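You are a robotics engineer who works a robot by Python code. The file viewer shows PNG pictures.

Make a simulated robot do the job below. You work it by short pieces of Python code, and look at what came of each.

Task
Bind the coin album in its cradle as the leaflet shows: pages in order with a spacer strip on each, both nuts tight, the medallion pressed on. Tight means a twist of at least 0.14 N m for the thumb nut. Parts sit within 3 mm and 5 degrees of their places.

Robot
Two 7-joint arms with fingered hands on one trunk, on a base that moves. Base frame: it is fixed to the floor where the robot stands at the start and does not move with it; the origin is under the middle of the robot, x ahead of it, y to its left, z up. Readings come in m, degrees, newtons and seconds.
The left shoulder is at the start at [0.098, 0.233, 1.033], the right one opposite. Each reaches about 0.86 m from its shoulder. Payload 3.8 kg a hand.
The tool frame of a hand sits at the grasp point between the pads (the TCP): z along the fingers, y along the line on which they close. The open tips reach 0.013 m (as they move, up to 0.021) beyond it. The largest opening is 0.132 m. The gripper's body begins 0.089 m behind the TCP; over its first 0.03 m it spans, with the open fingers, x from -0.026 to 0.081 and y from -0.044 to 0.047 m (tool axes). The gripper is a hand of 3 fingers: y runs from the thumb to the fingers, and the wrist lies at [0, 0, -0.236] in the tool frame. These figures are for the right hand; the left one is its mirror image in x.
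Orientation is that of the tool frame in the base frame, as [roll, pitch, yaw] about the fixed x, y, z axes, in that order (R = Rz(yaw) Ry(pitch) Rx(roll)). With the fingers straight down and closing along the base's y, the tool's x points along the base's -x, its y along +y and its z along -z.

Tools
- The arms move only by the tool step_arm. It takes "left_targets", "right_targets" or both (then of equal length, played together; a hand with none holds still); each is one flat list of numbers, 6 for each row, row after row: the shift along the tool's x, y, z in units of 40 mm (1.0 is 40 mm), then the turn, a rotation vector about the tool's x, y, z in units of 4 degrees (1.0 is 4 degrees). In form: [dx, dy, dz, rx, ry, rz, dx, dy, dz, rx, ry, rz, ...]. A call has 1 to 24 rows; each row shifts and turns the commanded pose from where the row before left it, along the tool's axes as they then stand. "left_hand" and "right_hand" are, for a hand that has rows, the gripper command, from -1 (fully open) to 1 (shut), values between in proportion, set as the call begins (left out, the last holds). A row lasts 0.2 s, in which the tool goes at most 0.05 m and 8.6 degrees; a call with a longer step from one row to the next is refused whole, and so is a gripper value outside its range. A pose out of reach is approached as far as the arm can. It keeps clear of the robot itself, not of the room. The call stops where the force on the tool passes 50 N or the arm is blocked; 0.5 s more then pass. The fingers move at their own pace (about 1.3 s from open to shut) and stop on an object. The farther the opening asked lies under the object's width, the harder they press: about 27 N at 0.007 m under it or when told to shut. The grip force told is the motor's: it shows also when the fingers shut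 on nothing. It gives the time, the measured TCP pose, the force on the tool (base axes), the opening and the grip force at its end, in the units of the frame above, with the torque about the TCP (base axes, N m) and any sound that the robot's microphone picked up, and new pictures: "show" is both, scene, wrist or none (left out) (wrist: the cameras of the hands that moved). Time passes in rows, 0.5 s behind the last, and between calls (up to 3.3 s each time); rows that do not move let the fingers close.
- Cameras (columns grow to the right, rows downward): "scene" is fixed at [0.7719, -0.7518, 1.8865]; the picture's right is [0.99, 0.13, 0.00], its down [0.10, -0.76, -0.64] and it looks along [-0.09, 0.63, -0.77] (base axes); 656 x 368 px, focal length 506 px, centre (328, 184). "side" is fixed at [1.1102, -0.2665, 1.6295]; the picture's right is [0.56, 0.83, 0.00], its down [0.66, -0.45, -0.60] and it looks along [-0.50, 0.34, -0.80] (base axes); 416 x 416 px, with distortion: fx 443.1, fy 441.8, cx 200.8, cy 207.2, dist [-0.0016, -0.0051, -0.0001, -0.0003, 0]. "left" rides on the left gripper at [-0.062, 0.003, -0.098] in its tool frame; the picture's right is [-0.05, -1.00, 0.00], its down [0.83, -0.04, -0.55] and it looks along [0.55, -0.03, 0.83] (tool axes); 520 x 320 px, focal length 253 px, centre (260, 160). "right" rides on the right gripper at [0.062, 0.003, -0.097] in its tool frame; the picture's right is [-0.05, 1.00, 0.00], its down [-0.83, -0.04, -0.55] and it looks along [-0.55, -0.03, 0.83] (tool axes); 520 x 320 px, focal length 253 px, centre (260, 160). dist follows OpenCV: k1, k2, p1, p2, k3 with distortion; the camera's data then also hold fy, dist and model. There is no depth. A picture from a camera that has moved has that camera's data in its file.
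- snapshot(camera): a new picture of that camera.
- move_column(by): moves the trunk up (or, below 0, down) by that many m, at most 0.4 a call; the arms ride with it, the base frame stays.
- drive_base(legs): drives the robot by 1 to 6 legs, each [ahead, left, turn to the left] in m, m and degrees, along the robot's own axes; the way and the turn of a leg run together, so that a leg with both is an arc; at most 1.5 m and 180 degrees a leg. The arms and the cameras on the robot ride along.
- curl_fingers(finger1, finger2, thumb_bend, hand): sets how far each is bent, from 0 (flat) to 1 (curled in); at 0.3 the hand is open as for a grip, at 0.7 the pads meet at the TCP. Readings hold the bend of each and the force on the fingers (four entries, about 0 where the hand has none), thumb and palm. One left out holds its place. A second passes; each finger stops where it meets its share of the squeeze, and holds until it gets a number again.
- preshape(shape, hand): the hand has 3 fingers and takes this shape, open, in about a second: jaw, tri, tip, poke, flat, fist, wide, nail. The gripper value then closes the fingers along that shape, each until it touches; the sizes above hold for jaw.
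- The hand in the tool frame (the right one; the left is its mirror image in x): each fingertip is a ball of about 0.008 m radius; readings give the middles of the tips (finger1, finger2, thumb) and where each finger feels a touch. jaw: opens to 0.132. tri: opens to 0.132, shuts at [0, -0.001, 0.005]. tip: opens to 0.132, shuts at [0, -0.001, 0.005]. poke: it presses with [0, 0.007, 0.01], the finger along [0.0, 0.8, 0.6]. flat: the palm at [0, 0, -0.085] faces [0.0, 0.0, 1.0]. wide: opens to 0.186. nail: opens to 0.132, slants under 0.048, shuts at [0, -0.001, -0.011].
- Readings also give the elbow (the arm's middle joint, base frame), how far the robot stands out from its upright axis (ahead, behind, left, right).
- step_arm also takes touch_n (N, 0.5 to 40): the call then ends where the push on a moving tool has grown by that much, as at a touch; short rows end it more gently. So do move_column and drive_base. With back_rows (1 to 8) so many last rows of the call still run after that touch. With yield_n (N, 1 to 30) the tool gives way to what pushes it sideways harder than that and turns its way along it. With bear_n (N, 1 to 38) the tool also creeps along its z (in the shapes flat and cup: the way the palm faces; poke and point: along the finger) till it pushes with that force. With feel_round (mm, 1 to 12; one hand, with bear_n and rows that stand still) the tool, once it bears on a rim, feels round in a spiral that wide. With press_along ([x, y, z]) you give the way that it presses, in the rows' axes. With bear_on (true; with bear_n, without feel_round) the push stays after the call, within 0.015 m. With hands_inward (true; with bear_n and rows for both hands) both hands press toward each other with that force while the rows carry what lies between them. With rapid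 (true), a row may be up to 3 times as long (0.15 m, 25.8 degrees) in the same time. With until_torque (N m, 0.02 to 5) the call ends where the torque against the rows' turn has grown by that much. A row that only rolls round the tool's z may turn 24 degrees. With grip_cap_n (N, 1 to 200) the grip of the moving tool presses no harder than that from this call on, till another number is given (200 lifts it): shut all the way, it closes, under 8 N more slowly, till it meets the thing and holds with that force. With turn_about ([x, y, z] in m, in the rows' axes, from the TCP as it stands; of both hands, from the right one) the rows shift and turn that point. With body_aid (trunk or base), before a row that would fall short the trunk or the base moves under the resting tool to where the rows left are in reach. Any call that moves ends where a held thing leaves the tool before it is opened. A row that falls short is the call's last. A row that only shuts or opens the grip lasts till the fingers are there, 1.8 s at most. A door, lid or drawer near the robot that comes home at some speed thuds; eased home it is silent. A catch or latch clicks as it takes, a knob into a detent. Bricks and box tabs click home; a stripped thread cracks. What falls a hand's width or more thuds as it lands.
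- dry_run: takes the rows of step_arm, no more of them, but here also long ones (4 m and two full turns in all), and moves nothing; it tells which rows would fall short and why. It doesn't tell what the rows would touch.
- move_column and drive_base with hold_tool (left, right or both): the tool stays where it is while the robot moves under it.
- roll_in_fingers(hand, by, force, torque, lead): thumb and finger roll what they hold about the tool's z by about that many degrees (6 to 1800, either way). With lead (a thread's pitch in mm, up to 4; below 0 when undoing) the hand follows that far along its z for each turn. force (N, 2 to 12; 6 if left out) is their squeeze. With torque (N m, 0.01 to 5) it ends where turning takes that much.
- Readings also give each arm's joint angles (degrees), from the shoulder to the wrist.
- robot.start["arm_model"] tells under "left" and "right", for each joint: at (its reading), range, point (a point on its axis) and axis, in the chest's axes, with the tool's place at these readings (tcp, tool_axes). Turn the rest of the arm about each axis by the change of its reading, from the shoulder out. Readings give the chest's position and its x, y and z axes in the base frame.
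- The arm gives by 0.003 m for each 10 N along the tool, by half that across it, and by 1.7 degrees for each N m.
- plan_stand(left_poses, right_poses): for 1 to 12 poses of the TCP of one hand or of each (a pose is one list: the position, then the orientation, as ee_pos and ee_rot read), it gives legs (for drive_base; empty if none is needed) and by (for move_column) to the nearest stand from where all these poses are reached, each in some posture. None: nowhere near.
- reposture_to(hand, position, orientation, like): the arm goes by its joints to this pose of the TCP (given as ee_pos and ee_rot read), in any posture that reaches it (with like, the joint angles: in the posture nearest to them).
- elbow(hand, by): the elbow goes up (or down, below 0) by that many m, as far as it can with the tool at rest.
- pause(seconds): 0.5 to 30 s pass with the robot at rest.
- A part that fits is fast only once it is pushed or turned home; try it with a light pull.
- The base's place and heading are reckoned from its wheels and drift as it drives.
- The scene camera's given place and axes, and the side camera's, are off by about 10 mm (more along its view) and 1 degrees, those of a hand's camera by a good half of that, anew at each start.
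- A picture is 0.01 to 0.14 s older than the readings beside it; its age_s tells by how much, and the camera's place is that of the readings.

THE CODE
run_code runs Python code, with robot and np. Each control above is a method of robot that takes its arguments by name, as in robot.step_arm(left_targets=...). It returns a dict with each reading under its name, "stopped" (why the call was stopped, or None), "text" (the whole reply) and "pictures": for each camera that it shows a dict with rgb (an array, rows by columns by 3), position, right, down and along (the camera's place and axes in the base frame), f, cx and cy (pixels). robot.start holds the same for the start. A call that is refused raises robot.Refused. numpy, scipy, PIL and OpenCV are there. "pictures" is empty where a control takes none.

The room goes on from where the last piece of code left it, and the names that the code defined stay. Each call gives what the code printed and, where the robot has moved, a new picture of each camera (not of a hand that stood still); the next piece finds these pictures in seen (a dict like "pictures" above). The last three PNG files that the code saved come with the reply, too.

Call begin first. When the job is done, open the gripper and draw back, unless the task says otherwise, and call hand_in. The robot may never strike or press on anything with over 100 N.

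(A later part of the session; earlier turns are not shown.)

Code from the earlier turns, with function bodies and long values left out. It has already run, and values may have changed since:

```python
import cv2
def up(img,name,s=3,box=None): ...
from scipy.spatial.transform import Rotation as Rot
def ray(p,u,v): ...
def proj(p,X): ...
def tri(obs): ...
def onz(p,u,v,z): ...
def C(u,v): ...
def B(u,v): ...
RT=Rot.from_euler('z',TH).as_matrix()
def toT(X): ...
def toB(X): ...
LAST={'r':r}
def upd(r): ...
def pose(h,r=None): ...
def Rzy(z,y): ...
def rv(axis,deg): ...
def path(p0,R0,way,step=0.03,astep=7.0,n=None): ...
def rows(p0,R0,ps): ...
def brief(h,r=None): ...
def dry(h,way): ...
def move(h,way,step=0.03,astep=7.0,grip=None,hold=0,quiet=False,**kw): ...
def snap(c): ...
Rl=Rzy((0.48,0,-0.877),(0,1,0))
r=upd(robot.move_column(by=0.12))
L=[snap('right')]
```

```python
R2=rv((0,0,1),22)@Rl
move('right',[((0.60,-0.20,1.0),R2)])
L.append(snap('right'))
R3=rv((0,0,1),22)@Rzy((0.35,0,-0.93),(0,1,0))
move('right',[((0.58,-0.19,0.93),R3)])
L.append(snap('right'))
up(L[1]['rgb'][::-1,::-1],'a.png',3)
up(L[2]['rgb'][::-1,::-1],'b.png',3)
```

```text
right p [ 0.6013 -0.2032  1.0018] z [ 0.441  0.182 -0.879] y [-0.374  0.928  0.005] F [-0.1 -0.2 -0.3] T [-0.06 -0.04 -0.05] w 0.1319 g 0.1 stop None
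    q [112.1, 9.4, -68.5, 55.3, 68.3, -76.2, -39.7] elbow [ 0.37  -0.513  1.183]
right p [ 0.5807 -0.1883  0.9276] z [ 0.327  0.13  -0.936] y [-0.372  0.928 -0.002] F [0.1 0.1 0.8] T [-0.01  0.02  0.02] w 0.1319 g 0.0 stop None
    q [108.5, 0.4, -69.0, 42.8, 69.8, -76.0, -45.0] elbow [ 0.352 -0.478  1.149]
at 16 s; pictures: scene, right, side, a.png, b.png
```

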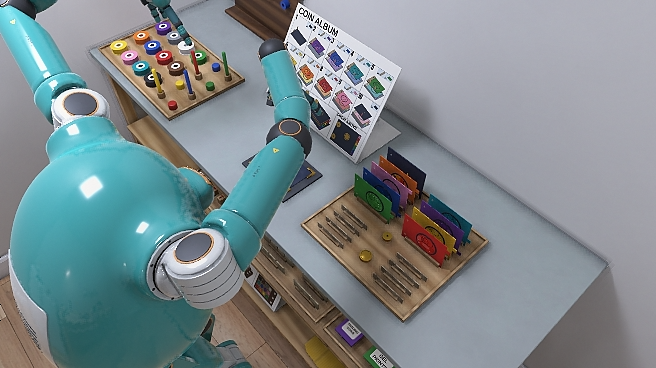

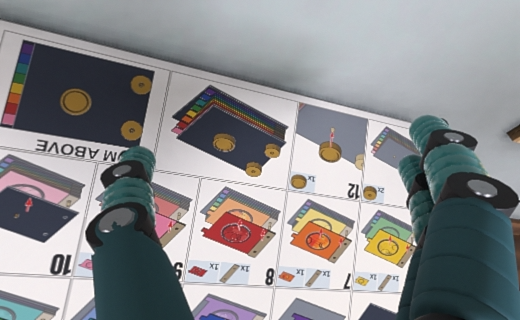

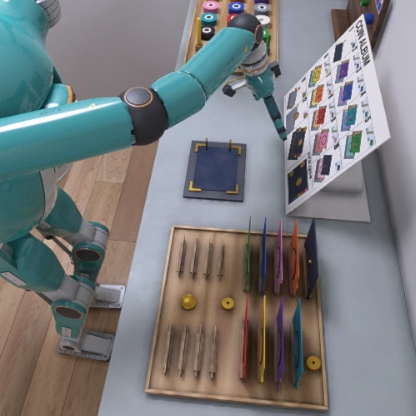

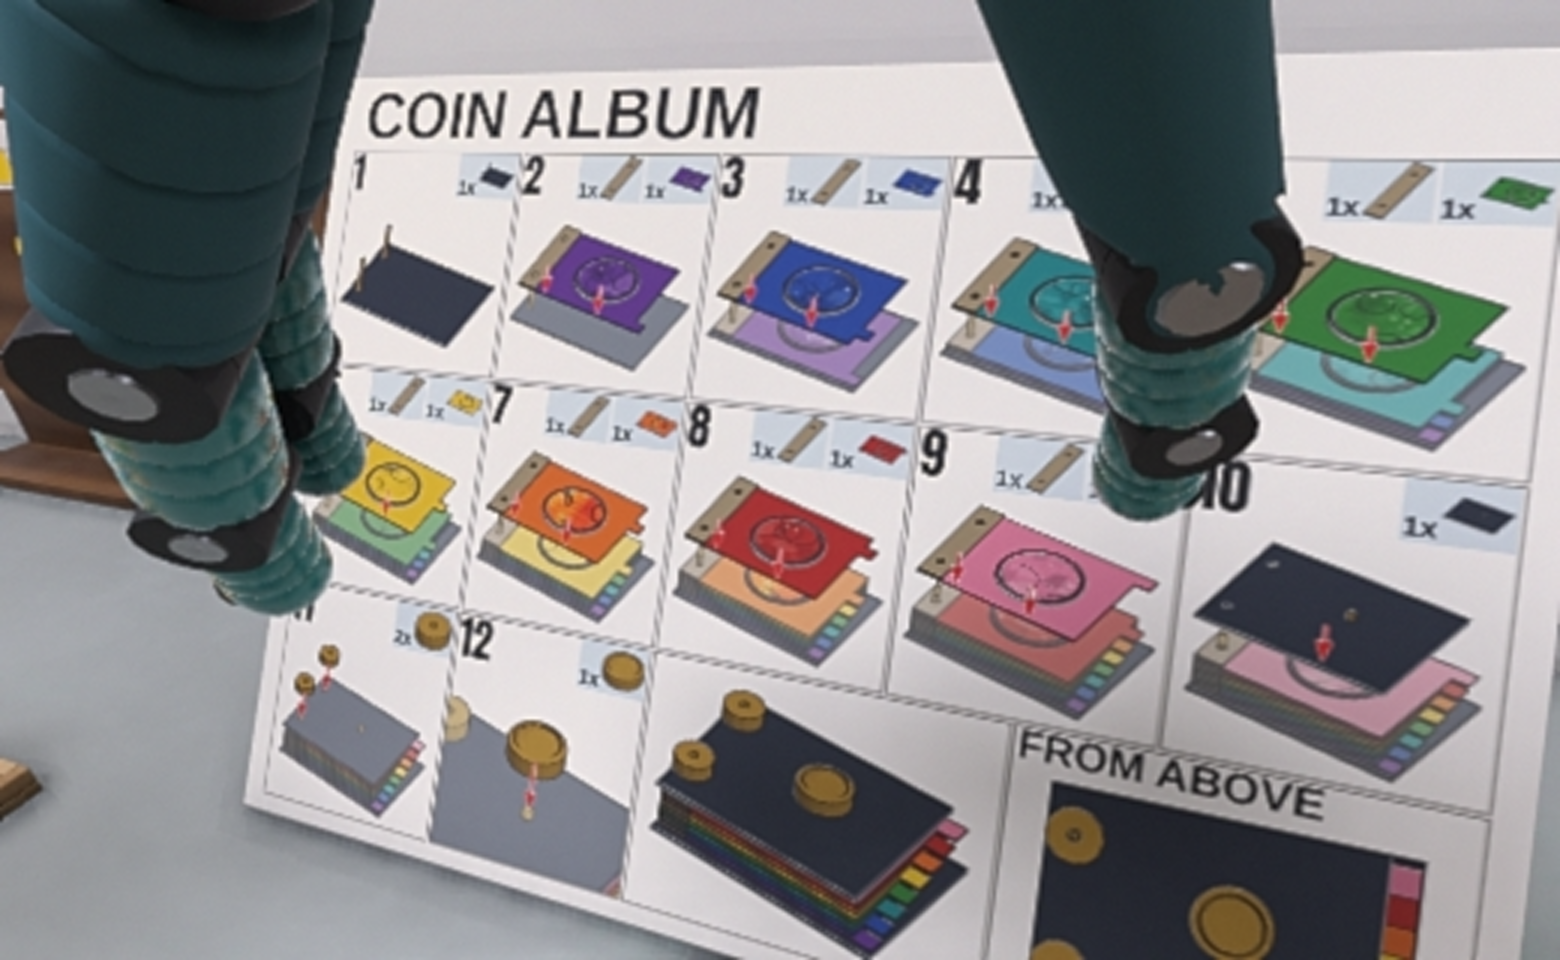

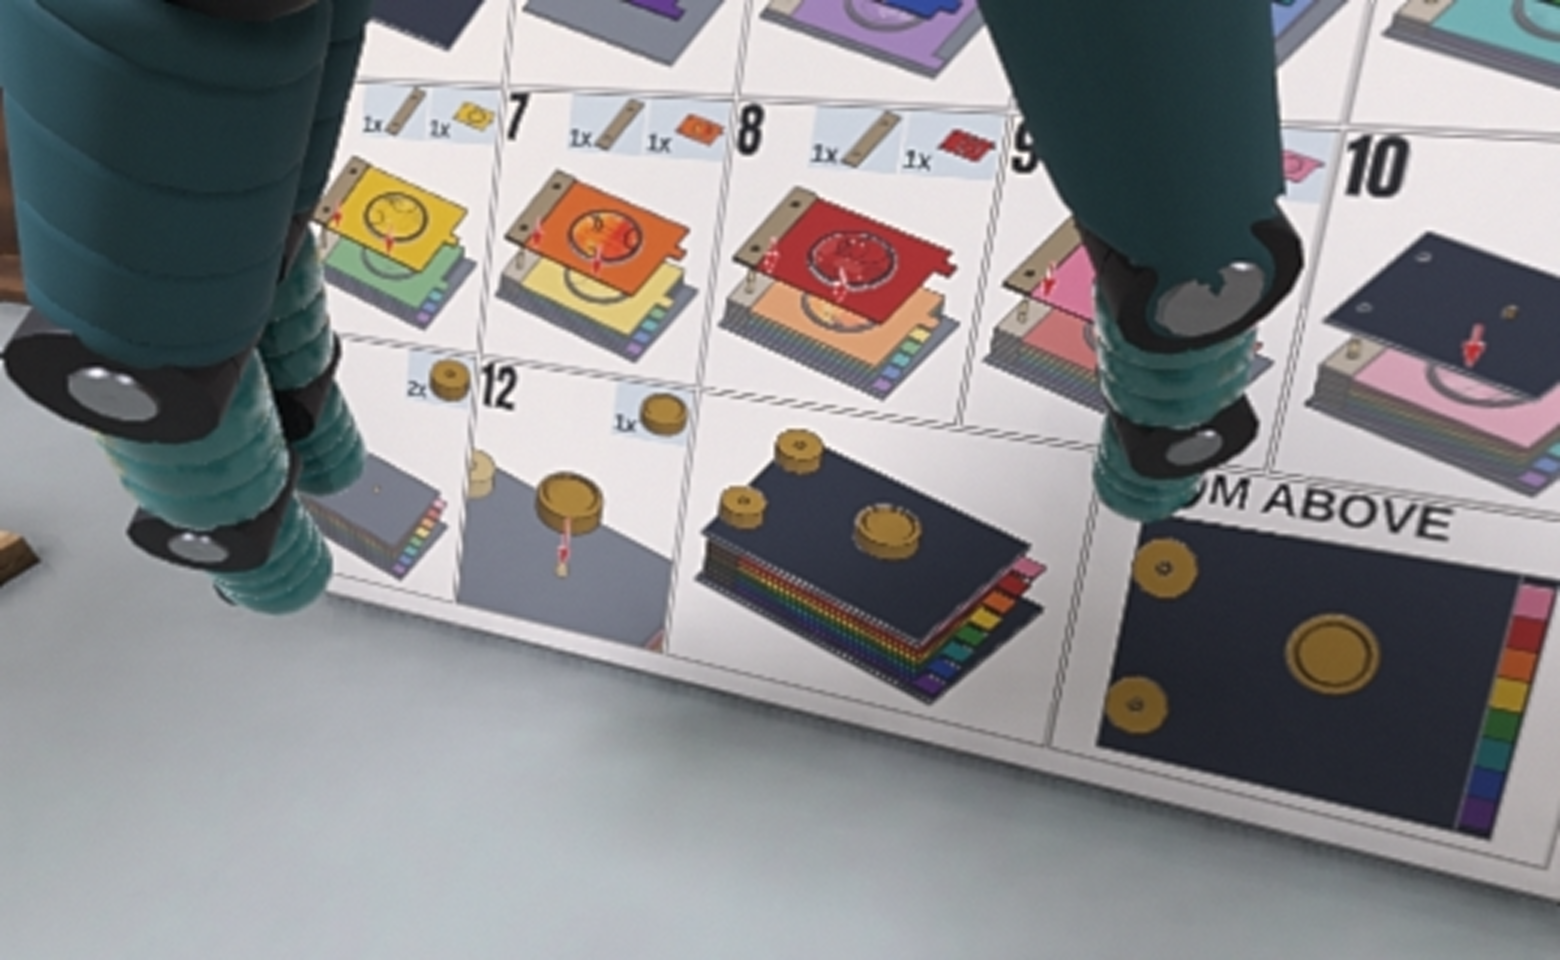

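```python
DB=[]
def rec(h,tag=''):
    rr=robot.snapshot(camera=h);p=rr['pictures'][h]
    r=rr if (h+'_ee_pos') in rr else LAST['r']
    P,R=pose(h,r)
    d=dict(h=h,tag=tag,pic=p,P=P,R=R,rgb=p['rgb'],r={k:v for k,v in r.items() if k!='pictures'})
    DB.append(d);return d
print(robot.snapshot(camera='right').keys())
Rd=Rzy((0,0,-1),(0,1,0))
move('right',[((0.52,-0.22,0.96),Rd),((0.42,-0.25,0.90),Rd)]);a=rec('right','cr')
move('right',[((0.44,-0.27,0.90),Rzy((-0.45,0,-0.89),(0,1,0)))]);b=rec('right','cr')
up(a['rgb'][::-1,::-1],'a.png',3);up(b['rgb'][::-1,::-1],'b.png',3)
```

```text
dict_keys(['stopped', 'text', 'taken', 'pictures'])
right p [ 0.4199 -0.2505  0.9018] z [ 0.007  0.005 -1.   ] y [-0.005  1.     0.005] F [-0.3  0.8 -0.5] T [0.01 0.02 0.  ] w 0.1319 g 0.0 stop None
    q [99.5, 11.3, -67.2, 78.5, 79.8, -94.7, -2.9] elbow [ 0.375 -0.544  1.117]
right p [ 0.4391 -0.2704  0.8983] z [-0.456 -0.003 -0.89 ] y [ 0.003  1.    -0.005] F [-0.9 -0.2  0.2] T [-0.   -0.01  0.01] w 0.1319 g 0.1 stop None
    q [100.2, 2.7, -60.7, 39.9, 95.3, -106.0, -29.6] elbow [ 0.359 -0.502  1.11 ]
at 19 s; pictures: scene, right, side, a.png, b.png
```

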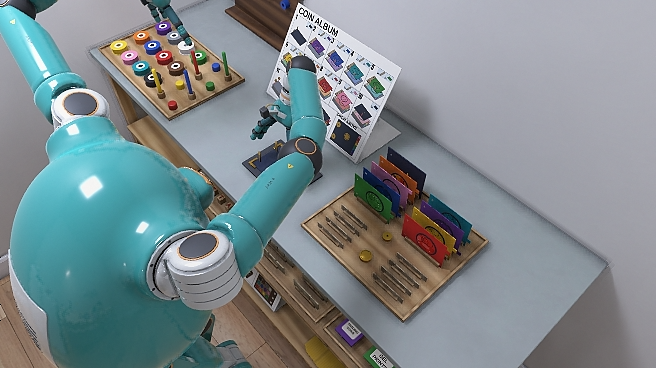

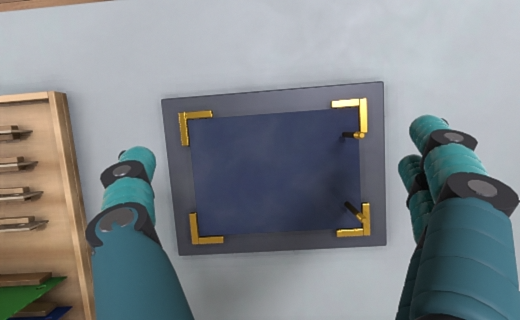

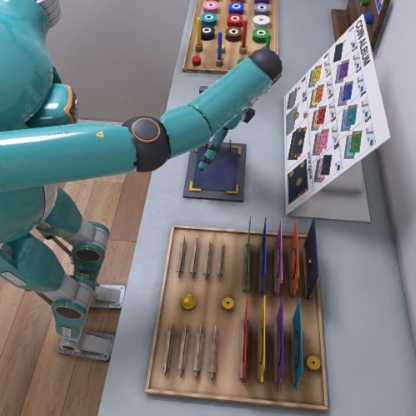

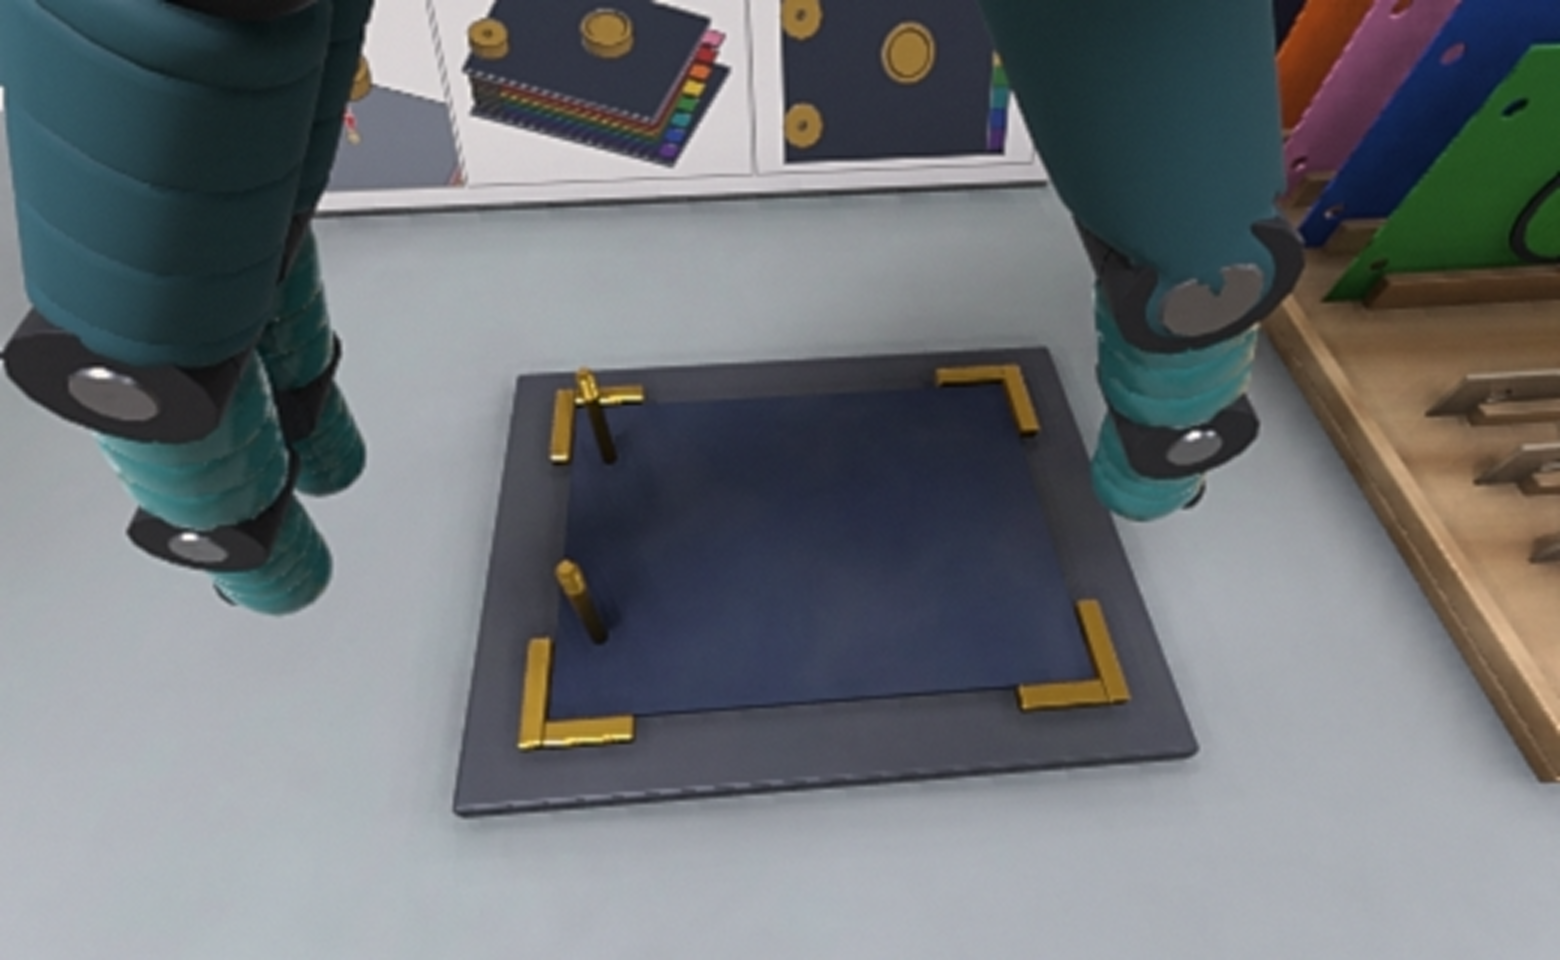

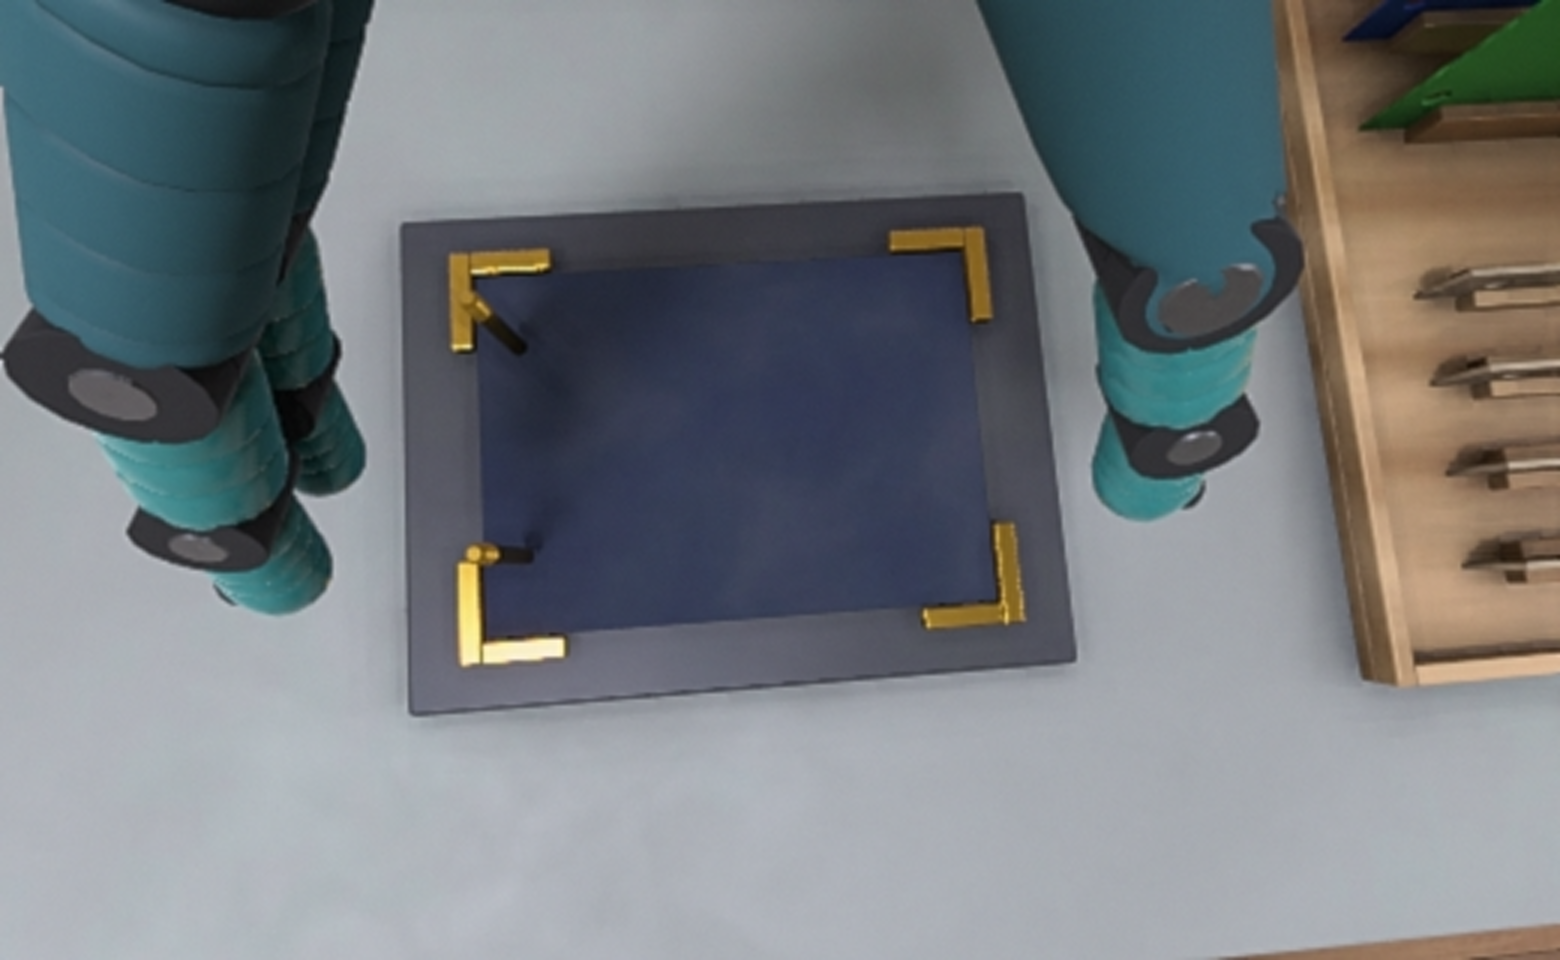

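```python
print(LAST['r']['text'])
for i in range(2):
    upd(robot.pause(seconds=0.5));brief('right')
for d in [(0,0,-0.25),(0,0,0.25),(0,0,-0.25),(0,0,0.25),(0,0,0)]:
    upd(robot.step_arm(right_targets=list(d)+[0,0,0]));print(pose('right')[0],LAST['r']['right_ee_rot'])
p=snap('right');print({k:v for k,v in p.items() if k!='rgb'})
print(LAST['r']['right_ee_pos'])
```

```text
clock: 19.3
left_ee_pos: [0.1813, 0.3701, 1.101]
left_ee_rot: [179.9, 11.5, -130.1]
left_contact_force: [-0.1, 0.4, -0.8]
left_wrist_torque: [0.01, -0.03, -0.03]
left_width: 0.1318
left_finger_force: 0.0
left_shape: jaw
left_bend: [0.3, 0.3, 0.3]
left_finger forces: [0.0, 0.1, 0.0, 0.0, 0.0, 0.1]
left_fingertips: [[-0.0127, 0.0738, 0.0051], [0.0118, 0.0734, 0.0054], [-0.0004, -0.0751, 0.0042]]
left_joint angles: [95.4, 114.2, -64.0, 103.8, -71.4, 90.0, -75.4]
left_elbow: [-0.0697, 0.1468, 1.2685]
right_ee_pos: [0.4894, 0.1625, 0.8983]
right_ee_rot: [-179.7, -27.1, -130.3]
right_contact_force: [-0.4, -0.8, 0.2]
right_wrist_torque: [0.01, -0.01, 0.01]
right_width: 0.1319
right_finger_force: 0.1
right_shape: jaw
right_bend: [0.3, 0.3, 0.3]
right_finger forces: [0.0, 0.0, 0.0, 0.1, 0.0, 0.0]
right_fingertips: [[0.0119, 0.0736, 0.005], [-0.012, 0.0737, 0.0043], [0.0003, -0.0749, 0.0039]]
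right_joint angles: [100.2, 2.7, -60.7, 39.9, 95.3, -106.0, -29.6]
right_elbow: [0.6152, -0.0474, 1.1101]
right joints allow a turn about the tool's z of: [200.0, -140.0]
trunk travel left (down, up): [-0.445, 0.037]
robot x, y, heading: [0.3094, -0.2481, 51.2]
stands out: [0.606, 0.28, 0.612, 0.317]
chest position: [0.3126, -0.2408, 1.1508]
chest axes: [[0.6019, 0.7487, -0.2777], [-0.7794, 0.6265, -0.0002], [0.1738, 0.2166, 0.9607]]
right p [ 0.439  -0.2704  0.8987] z [-0.454 -0.003 -0.891] y [ 0.003  1.    -0.005] F [ 0.3 -0.7  1. ] T [ 0.01 -0.02 -0.04] w 0.1319 g 0.1 stop None
    q [100.1, 2.9, -60.6, 40.4, 95.3, -105.9, -29.3] elbow [ 0.362 -0.504  1.112]
right p [ 0.4391 -0.2705  0.8987] z [-0.454 -0.003 -0.891] y [ 0.003  1.    -0.005] F [-0.4 -0.6 -0.8] T [-0.04 -0.02 -0.01] w 0.1319 g 0.0 stop None
    q [100.1, 2.9, -60.6, 40.4, 95.3, -105.9, -29.3] elbow [ 0.362 -0.504  1.112]
[ 0.4431 -0.2706  0.9085] [-179.8, -27.1, -130.2]
[ 0.4389 -0.2701  0.8985] [-179.9, -27.0, -130.3]
[ 0.4446 -0.2694  0.9079] [-179.9, -27.0, -130.3]
[ 0.4388 -0.2687  0.9   ] [-179.9, -27.0, -130.3]
[ 0.4391 -0.2689  0.9001] [-179.9, -27.0, -130.3]
{'position': array([0.4781, 0.1573, 1.0145]), 'right': array([-0.7327,  0.68  , -0.0278]), 'down': array([0.6733, 0.7303, 0.1155]), 'along': array([ 0.0988,  0.0659, -0.993 ]), 'f': 253.3, 'cx': 260.0, 'cy': 160.0, 'age_s': 0.049}
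[0.4882, 0.1635, 0.9001]
at 23 s; pictures: scene, side
```

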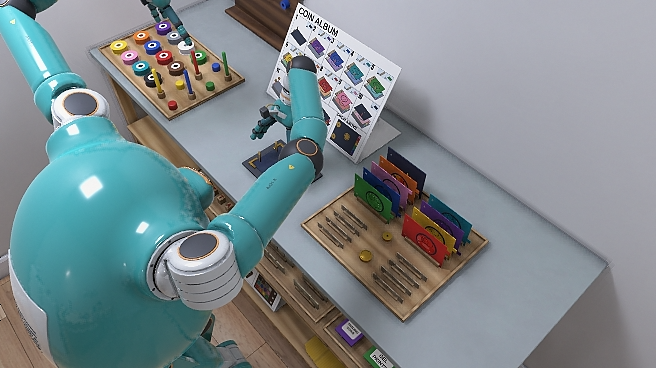

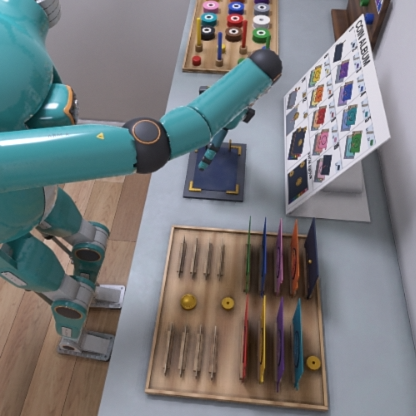

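```python
def camT(p):
    Rc=np.stack([p['right'],p['down'],p['along']],1)
    U,_,V=np.linalg.svd(Rc);Rc=U@V
    return toT(p['position']),RT.T@Rc
CN={}
for h in ['right','left']:
    pc,Rc=camT(snap(h));P,R=pose(h)
    CN[h]=(R.T@(pc-P),R.T@Rc);print(h,CN[h][0]);print(CN[h][1])
def aim(h,target,R,dist):
    c,Rc=CN[h];pc=np.array(target)-dist*(R@Rc[:,2]);return pc-R@c,R
def settle(h):
    return upd(robot.step_arm(**{h+'_targets':[0]*6}))
def ok(h,way):
    p0,R0=pose(h);rw=rows(p0,R0,path(p0,R0,way,n=1))
    t=robot.dry_run(**{h+'_targets':rw.ravel().tolist()})['text'].split('\n')[0]
    return ('every row is in reach' in t),t
DB=[]
T0=(0.47,-0.27,0.80)
for yaw,tx,ty,d in [(0,0,0,0.24),(35,0,0,0.24),(70,0,0,0.24),(100,0,0,.24),(60,0,30,0.24),(0,0,-25,0.26),(-35,0,0,0.24),(-70,0,0,0.24),(-40,20,20,0.24),(0,-25,20,0.24),(0,30,20,0.24)]:
    R=rv((0,0,1),yaw)@rv((1,0,0),tx)@rv((0,1,0),ty)@Rd
    P,R=aim('right',T0,R,d)
    o,t=ok('right',[(P,R)])
    print(yaw,tx,ty,P,o,t[:90])
    if o and P[2]>0.89 and P[0]<0.58:
        move('right',[(P,R)],quiet=True,hold=2);rec('right','cal')
def sheet(ds,name,cols=3,s=1):
    ims=[d['rgb'] if isinstance(d,dict) else d for d in ds]
    while len(ims)%cols: ims.append(np.zeros_like(ims[0]))
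    up(np.vstack([np.hstack(ims[i:i+cols]) for i in range(0,len(ims),cols)]),name,s)
sheet(DB,'a.png')
```

```text
right [ 0.062   0.0035 -0.0968]
[[-0.0524 -0.8319 -0.5525]
 [ 0.9986 -0.0422 -0.0313]
 [ 0.0027 -0.5534  0.8329]]
left [-0.0624  0.0038 -0.0998]
[[-0.0493  0.8313  0.5536]
 [-0.9988 -0.0414 -0.0268]
 [ 0.0007 -0.5543  0.8323]]
0 0 0 [ 0.3994 -0.266   0.9031] True every row is in reach
35 0 0 [ 0.4099 -0.3072  0.9031] True every row is in reach
70 0 0 [ 0.4421 -0.335   0.9031] True every row is in reach
100 0 0 [ 0.4783 -0.3403  0.9031] True every row is in reach
60 0 30 [ 0.4617 -0.2763  0.9246] False right hand would fall short: row 1 (row 1: the arm is stretched; short by 0.009 m and 6.0 
0 0 -25 [ 0.3454 -0.2654  0.874 ] True every row is in reach
-35 0 0 [ 0.4144 -0.2262  0.9031] True every row is in reach
-70 0 0 [ 0.4496 -0.2023  0.9031] True every row is in reach
-40 20 20 [ 0.422  -0.2788  0.9151] True every row is in reach
0 -25 20 [ 0.4389 -0.2152  0.908 ] False right hand would fall short: row 1 (row 1: the arm is stretched; short by 0.019 m and 16.0
0 30 20 [ 0.4389 -0.3271  0.9068] True every row is in reach
at 39 s; pictures: scene, right, side, a.png
```

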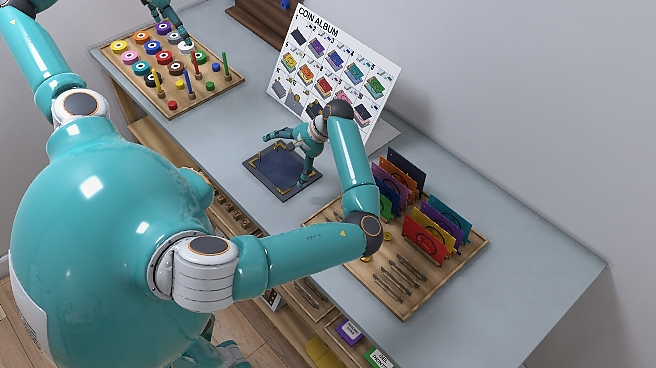

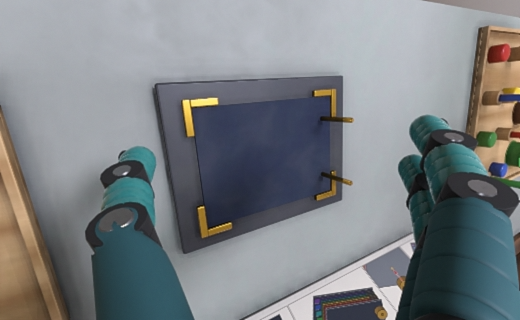

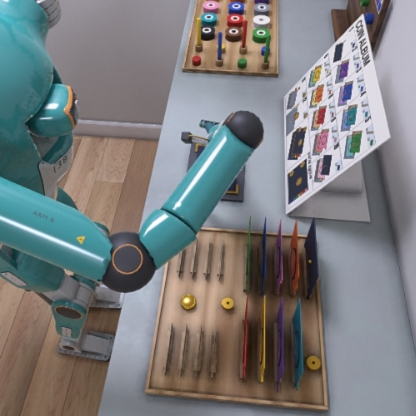

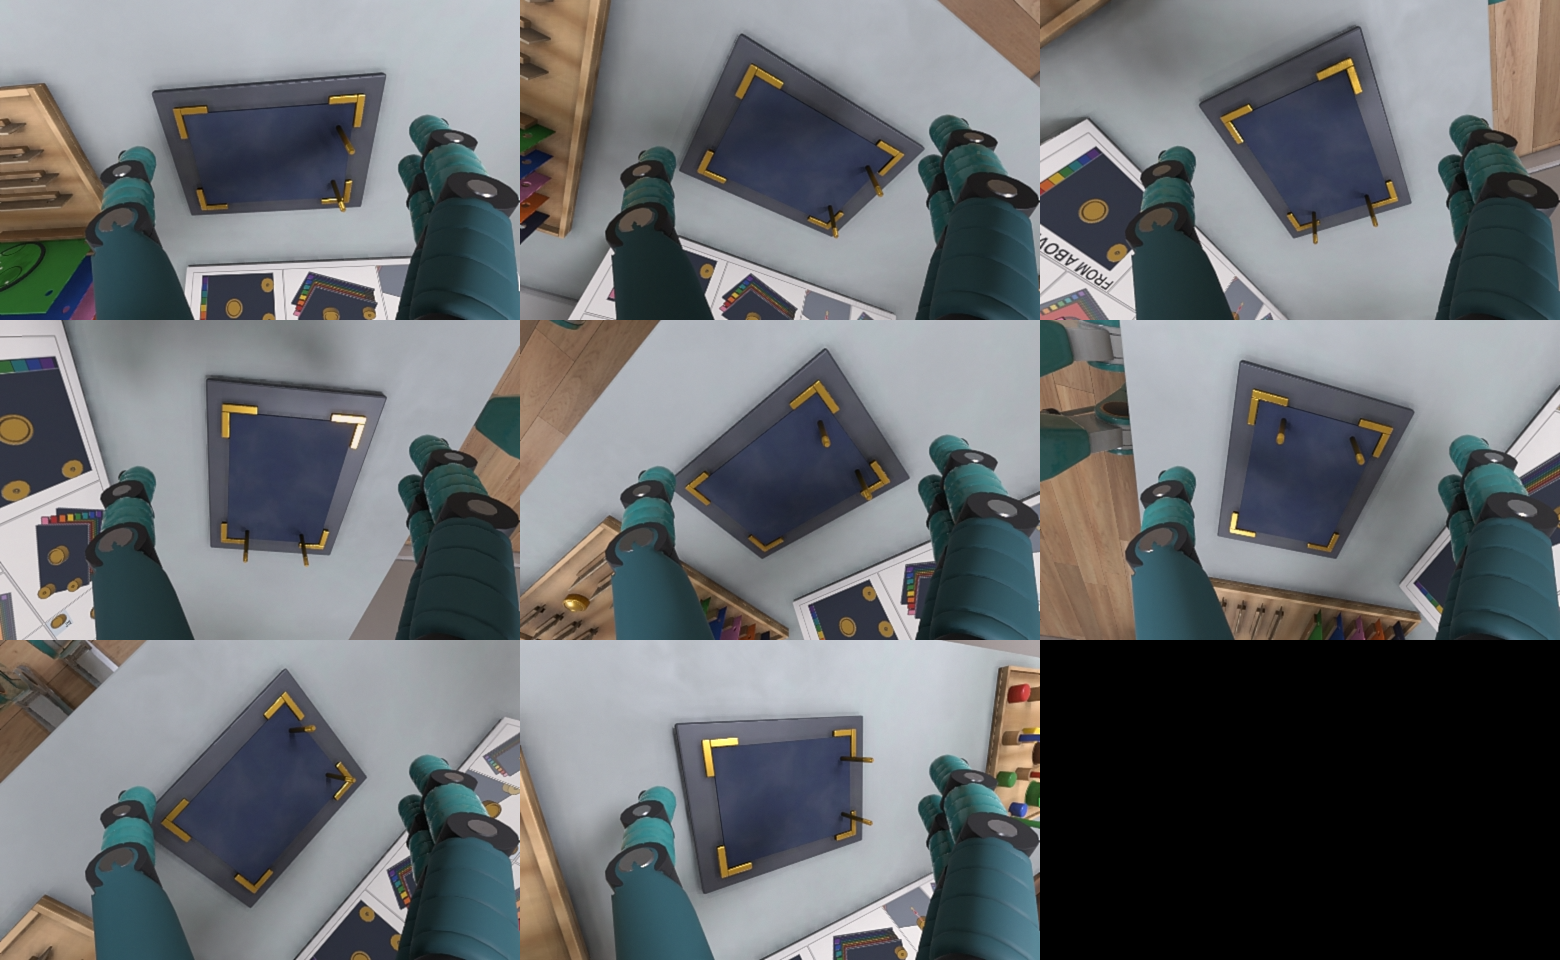

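```python
for d in DB:
    pc,Rc=camT(d['pic']);print(d['R'].T@(pc-d['P']), np.degrees(Rot.from_matrix(CN['right'][1].T@d['R'].T@Rc).as_rotvec()))
move('right',[((0.42,-0.40,0.99),Rd),((0.42,-0.68,1.0),Rd)])
move('left',[((0.45,-0.10,1.02),Rd)])
n0=len(DB)
for yaw,tx,ty,d in [(0,0,15,0.24),(35,0,0,0.24),(70,0,0,0.24),(100,0,0,.24),(135,0,0,0.24),(170,0,0,0.24),(150,20,-15,0.25),(90,0,-20,0.25),(45,-25,-10,0.24),(-35,0,10,0.24),(-70,0,0,0.24)]:
    R=rv((0,0,1),yaw)@rv((1,0,0),tx)@rv((0,1,0),ty)@Rd
    P,R=aim('left',T0,R,d)
    o,t=ok('left',[(P,R)])
    print(yaw,tx,ty,P,o,t[:120])
    if o and P[2]>0.885 and P[0]<0.58:
        move('left',[(P,R)],quiet=True,hold=2);rec('left','cal')
sheet(DB[n0:],'a.png')
```

```text
[ 0.0621  0.0027 -0.0981] [-0.0367  0.2541  0.0801]
[ 0.0615  0.0041 -0.0993] [-0.0556  0.1051  0.0155]
[ 0.063   0.0018 -0.0996] [-0.0893  0.2264  0.0056]
[ 0.0612  0.0063 -0.0985] [ 0.0473  0.0205 -0.0675]
[ 0.0629  0.0023 -0.0978] [-0.1003  0.1623  0.1355]
[ 0.062   0.0027 -0.0984] [-0.0805  0.2288 -0.0139]
[ 0.0645  0.0041 -0.098 ] [-0.1325  0.0647  0.0198]
[ 0.0643  0.0035 -0.0972] [-0.1852  0.2189  0.0705]
right p [ 0.4181 -0.6797  0.9986] z [-0.    -0.002 -1.   ] y [ 0.005  1.    -0.002] F [-0.1 -0.1  0.3] T [-0.02 -0.01  0.01] w 0.1319 g 0.1 stop None
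    q [85.1, 87.0, -54.2, 119.3, 101.7, -94.6, -34.2] elbow [ 0.228 -0.904  1.207]
left p [ 0.45   -0.1011  1.0215] z [-0.    -0.003 -1.   ] y [ 0.002  1.    -0.003] F [-0.2 -1.1  0.4] T [ 0.03 -0.   -0.03] w 0.1318 g 0.0 stop None
    q [100.8, 82.5, -71.1, 108.6, -75.7, 92.1, -41.6] elbow [0.231 0.102 1.236]
0 0 15 [ 0.564  -0.2674  0.8784] True every row is in reach
35 0 0 [ 0.5262 -0.2274  0.9   ] True every row is in reach
70 0 0 [ 0.4916 -0.2029  0.9   ] True every row is in reach
100 0 0 [ 0.4552 -0.2011  0.9   ] True every row is in reach
135 0 0 [ 0.4183 -0.222   0.9   ] True every row is in reach
170 0 0 [ 0.4001 -0.2603  0.9   ] True every row is in reach
150 20 -15 [ 0.4506 -0.2128  0.9178] True every row is in reach
90 0 -20 [ 0.4671 -0.2356  0.9278] True every row is in reach
45 -25 -10 [ 0.472  -0.1984  0.8992] True every row is in reach
-35 0 10 [ 0.5426 -0.3176  0.8862] True every row is in reach
-70 0 0 [ 0.4966 -0.3353  0.9   ] True every row is in reach
at 65 s; pictures: scene, right, left, side, a.png
```

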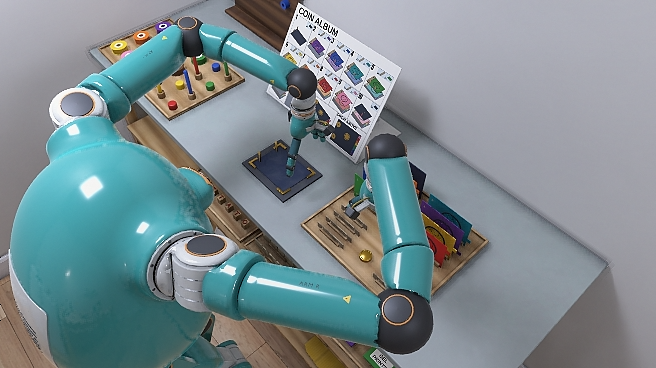

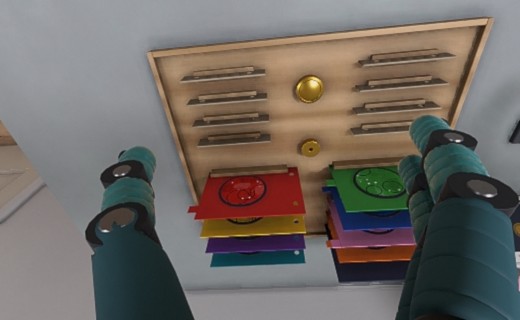

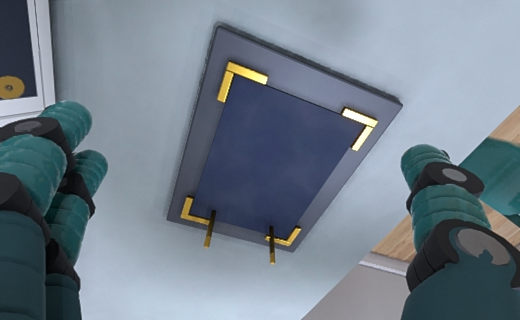

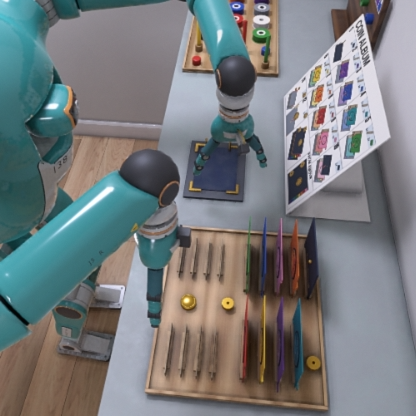

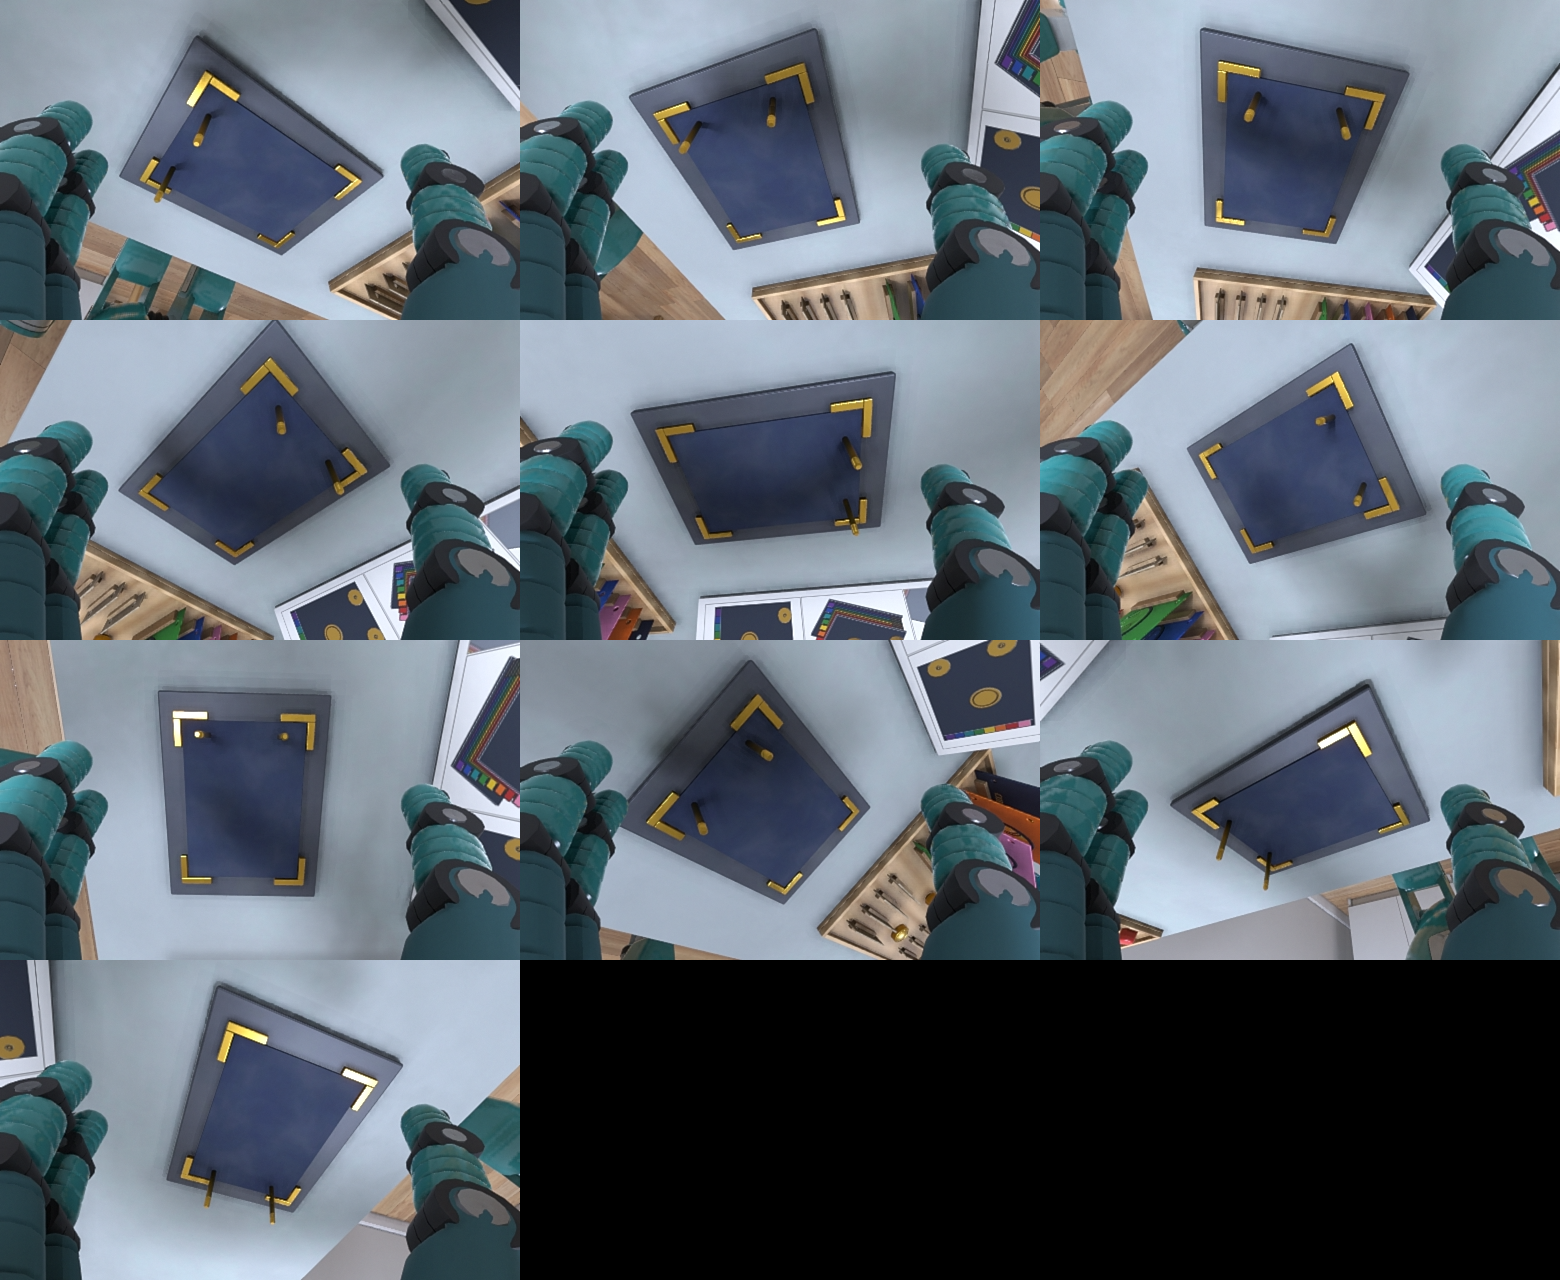

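```python
from scipy.optimize import least_squares
from scipy.ndimage import map_coordinates, gaussian_filter
F=253.3
def campose(d,cal=None,src='pic'):
    h=d['h']
    if src=='pic': pc,Rc=camT(d['pic'])
    else: pc=d['P']+d['R']@CN[h][0];Rc=d['R']@CN[h][1]
    if cal is not None:
        pc=pc+Rc@cal[:3];Rc=Rc@Rot.from_rotvec(cal[3:6]).as_matrix()
    return pc,Rc
def pj(cam,X,f=F):
    Y=(np.asarray(X,float)-cam[0])@cam[1]
    return np.stack([259.5+f*Y[...,0]/Y[...,2],159.5+f*Y[...,1]/Y[...,2]],-1)
def boxpts(b):
    cx,cy,yw,lx,ly,z1,z0=b
    c,s=np.cos(yw),np.sin(yw)
    return np.array([[cx+c*i*lx/2-s*j*ly/2,cy+s*i*lx/2+c*j*ly/2,z] for z in (z1,z0) for i,j in ((-1,1),(1,1),(1,-1),(-1,-1))])
def edges(d,cam,b,win):
    g=d['rgb'].astype(float);gr=g.mean(2)
    uv=pj(cam,boxpts(b));idx=cv2.convexHull(uv.astype(np.float32),returnPoints=False).ravel();c=uv.mean(0)
    out=[]
    for i,j in zip(idx,np.roll(idx,-1)):
        a,e=uv[i],uv[j];Ln=np.linalg.norm(e-a)
        if Ln<30:continue
        t=(e-a)/Ln;n=np.array([t[1],-t[0]]);n*=np.sign(n@(a-c))
        for s in np.arange(8,Ln-8,4):
            q=a+t*s
            if not(10<q[0]<510 and 10<q[1]<310):continue
            ss=np.arange(-win-2,win+2.01,0.25)
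            pr=np.mean([map_coordinates(gr,(q+k*t+ss[:,None]*n).T[::-1],order=1) for k in(-1,0,1)],0)
            dv=pr[6:]-pr[:-6];k=np.argmax(dv)
            if dv[k]<25 or k<3 or k>len(dv)-4:continue
            w=np.clip(dv[max(0,k-5):k+6]-0.5*dv[k],0,None);so=(ss[3:-3][max(0,k-5):k+6]@w)/w.sum()
            po=(q+(so+4)*n).round().astype(int);pi=(q+(so-2)*n).round().astype(int)
            try: co=g[po[1],po[0]];ci=g[pi[1],pi[0]]
            except: continue
            if co.min()<110 or ci.max()>140 or ci[1]-ci[0]>20:continue
            out.append((i,j,*(q+so*n)))
    return np.array(out)
def eres(E,cam,b,f=F):
    uv=pj(cam,boxpts(b),f);a=uv[E[:,0].astype(int)];e=uv[E[:,1].astype(int)];t=e-a;t/=np.linalg.norm(t,axis=1)[:,None]
    q=E[:,2:]-a;return q[:,0]*t[:,1]-q[:,1]*t[:,0]
CAL=[d for d in DB if d['tag']=='cal']
def fit(src,x0):
    x=x0.copy()
    cal=lambda x,h:x[7:13] if h=='right' else x[13:19]
    for win in (14,10,6,4,3):
        Es=[edges(d,campose(d,cal(x,d['h']),src),x[:7],win) for d in CAL]
        def f(x):return np.concatenate([eres(E,campose(d,cal(x,d['h']),src),x[:7]) for d,E in zip(CAL,Es) if len(E)]+[[(x[5]-x[6]-0.006)*1000]])
        s=least_squares(f,x,loss='soft_l1',f_scale=0.5,x_scale=0.001);x=s.x
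        print(src,win,len(s.fun),np.median(abs(s.fun)).round(3),s.fun.std().round(3))
    print(x[:7],x[7:13],x[13:]);print([round(float(np.sqrt(np.mean(eres(E,campose(d,cal(x,d['h']),src),x[:7])**2))),2) for d,E in zip(CAL,Es)])
    return x,Es
x0=np.r_[0.47,-0.272,0,0.144,0.19,0.793,0.787,np.zeros(12)]
xa,Es=fit('pic',x0);xb,_=fit('ee',xa)
```

```text
pic 14 1555 0.427 2.868
pic 10 2344 0.527 1.404
pic 6 2419 0.533 1.04
pic 4 2418 0.531 1.035
pic 3 2402 0.536 0.988
[ 0.4603 -0.2709  0.0286  0.1533  0.2032  0.8073  0.8015] [-0.0063 -0.0023 -0.03    0.0019 -0.0189 -0.0075] [ 0.0033 -0.0038 -0.0044 -0.0087 -0.0027 -0.0055]
[0.67, 0.68, 0.56, 1.94, 0.56, 0.94, 0.5, 0.63, 1.13, 0.78, 0.26, 0.68, 1.73, 1.03, 0.73, 0.57, 1.41, 0.96]
ee 14 2299 0.397 1.403
ee 10 2343 0.401 1.19
ee 6 2408 0.394 0.81
ee 4 2406 0.396 0.81
ee 3 2413 0.4 0.811
[ 0.4588 -0.2711  0.0087  0.1727  0.2288  0.8054  0.7987] [-0.007  -0.0052 -0.0639 -0.003  -0.0202  0.0136] [ 0.0065 -0.0056 -0.0318 -0.0084 -0.009   0.0133]
[0.48, 0.4, 0.36, 0.7, 0.17, 0.38, 0.3, 0.67, 1.01, 0.68, 0.47, 0.59, 1.01, 1.02, 1.2, 0.72, 1.64, 1.13]
at 65 s; pictures: none, as the robot has not moved
```

```python
b0=np.r_[0.462,-0.271,0.02,0.144,0.19,0.80,0.794]
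def pnp(d,b,cam0,wins=(10,5,3)):
    x=np.zeros(6)
    cam=lambda x:(cam0[0]+x[:3],Rot.from_rotvec(x[3:]).as_matrix()@cam0[1])
    for w in wins:
        E=edges(d,cam(x),b,w)
        s=least_squares(lambda x:eres(E,cam(x),b),x,loss='soft_l1',f_scale=0.3,x_scale=0.001);x=s.x
    return cam(x),s.fun.std(),len(E)
P,R=aim('left',T0,rv((0,0,1),90)@rv((0,1,0),-20)@Rd,0.22)
move('left',[(P+[0,0,0.02],R),(P,R)],hold=2)
base=None
for st in [(0,0),(0.5,0),(0.5,0),(0.5,0),(-1.5,0),(0,0.5),(0,0.5),(0,-1),(10,0),(-10,0),(0,0),(0,10),(0,-10),(0,0)]:
    upd(robot.step_arm(left_targets=[st[0]/40,st[1]/40,0,0,0,0]))
    d=rec('left','t');DB.pop()
    cam,sd_,n=pnp(d,b0,campose(d))
    uv=pj(cam,np.array([0.47,-0.27,0.8]));uv2=pj(cam,boxpts(b0)[:4]).mean(0)
    if base is None:base=(uv,d['P'],d['R'],camT(d['pic'])[0],uv2)
    print(st,'img mm',((uv-base[0])*0.22/253*1000).round(2),'ee',((d['P']-base[1])@base[2]*1000).round(2),'cam',((camT(d['pic'])[0]-base[3])@base[2]*1000).round(2),round(sd_,2),d['r']['left_joint angles'])
```

```text
left p [ 0.4681 -0.243   0.8999] z [ 0.002  0.34  -0.94 ] y [-1.     0.007 -0.   ] F [-0.5 -0.5  0. ] T [-0.01 -0.02 -0.01] w 0.1318 g 0.0 stop None
    q [105.4, 45.8, -87.8, 99.9, -91.1, 95.2, 74.5] elbow [ 0.363 -0.052  1.19 ]
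(0, 0) img mm [0. 0.] ee [0. 0. 0.] cam [0. 0. 0.] 0.1 [105.4, 45.8, -87.8, 99.9, -91.1, 95.2, 74.5]
(0.5, 0) img mm [-0.06 -0.09] ee [-0.17 -0.01 -0.05] cam [-0.06 -0.08  0.02] 0.1 [105.4, 45.9, -87.8, 99.9, -91.1, 95.2, 74.5]
(0.5, 0) img mm [ -1.07 -15.75] ee [ 1.18 -1.36  1.27] cam [ 2.16 -0.59  1.66] 1.01 [105.4, 45.7, -87.8, 99.6, -91.2, 95.2, 74.4]
(0.5, 0) img mm [-5.49  5.02] ee [ 1.28 -1.35  1.13] cam [ 2.26 -0.58  1.52] 0.09 [105.4, 45.7, -87.8, 99.6, -91.2, 95.2, 74.4]
(-1.5, 0) img mm [-0.97  0.9 ] ee [-0.55 -1.5   1.47] cam [-0.02  0.44  1.92] 0.09 [105.4, 45.9, -87.8, 99.8, -91.3, 95.1, 74.3]
(0, 0.5) img mm [-0.86  1.2 ] ee [-0.52 -1.36  1.57] cam [0.01 0.44 2.02] 0.09 [105.3, 45.9, -87.8, 99.8, -91.3, 95.1, 74.3]
(0, 0.5) img mm [ -0.2  -17.14] ee [-0.48 -0.09  1.98] cam [0.5  1.06 1.42] 0.86 [105.4, 45.9, -87.8, 99.9, -91.2, 95.2, 74.4]
(0, -1) img mm [-0.85 -0.9 ] ee [ 0.61 -1.77  1.48] cam [0.63 0.16 0.94] 0.09 [105.4, 45.7, -87.8, 99.6, -91.2, 95.2, 74.3]
(10, 0) img mm [  2.55 -10.03] ee [ 9.8   0.82 -0.46] cam [11.66 -0.28  0.88] 0.1 [105.3, 44.1, -87.8, 98.6, -91.3, 95.2, 74.9]
(-10, 0) img mm [-6.6  -3.17] ee [-0.99 -0.64  0.04] cam [-0.19 -0.    2.19] 1.07 [105.3, 45.9, -87.7, 99.9, -91.3, 95.2, 74.4]
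(0, 0) img mm [ -0.59 -16.94] ee [-0.67 -0.83 -0.18] cam [ 0.26 -0.17  1.93] 1.07 [105.3, 45.9, -87.7, 99.9, -91.2, 95.3, 74.4]
(0, 10) img mm [ 11.08 -22.31] ee [-0.47  8.47  0.28] cam [ 1.54 10.1   0.61] 0.1 [105.2, 46.4, -87.6, 102.2, -91.2, 95.3, 76.2]
(0, -10) img mm [-0.48  0.84] ee [ 0.39 -1.56  1.13] cam [ 0.27 -0.25  2.14] 0.09 [105.1, 45.8, -87.6, 99.8, -91.4, 95.3, 74.4]
(0, 0) img mm [-0.39  0.93] ee [ 0.09 -1.51  0.93] cam [-0.01 -0.12  1.81] 0.09 [105.2, 45.8, -87.6, 99.8, -91.4, 95.3, 74.4]
at 77 s; pictures: scene, left, side
```

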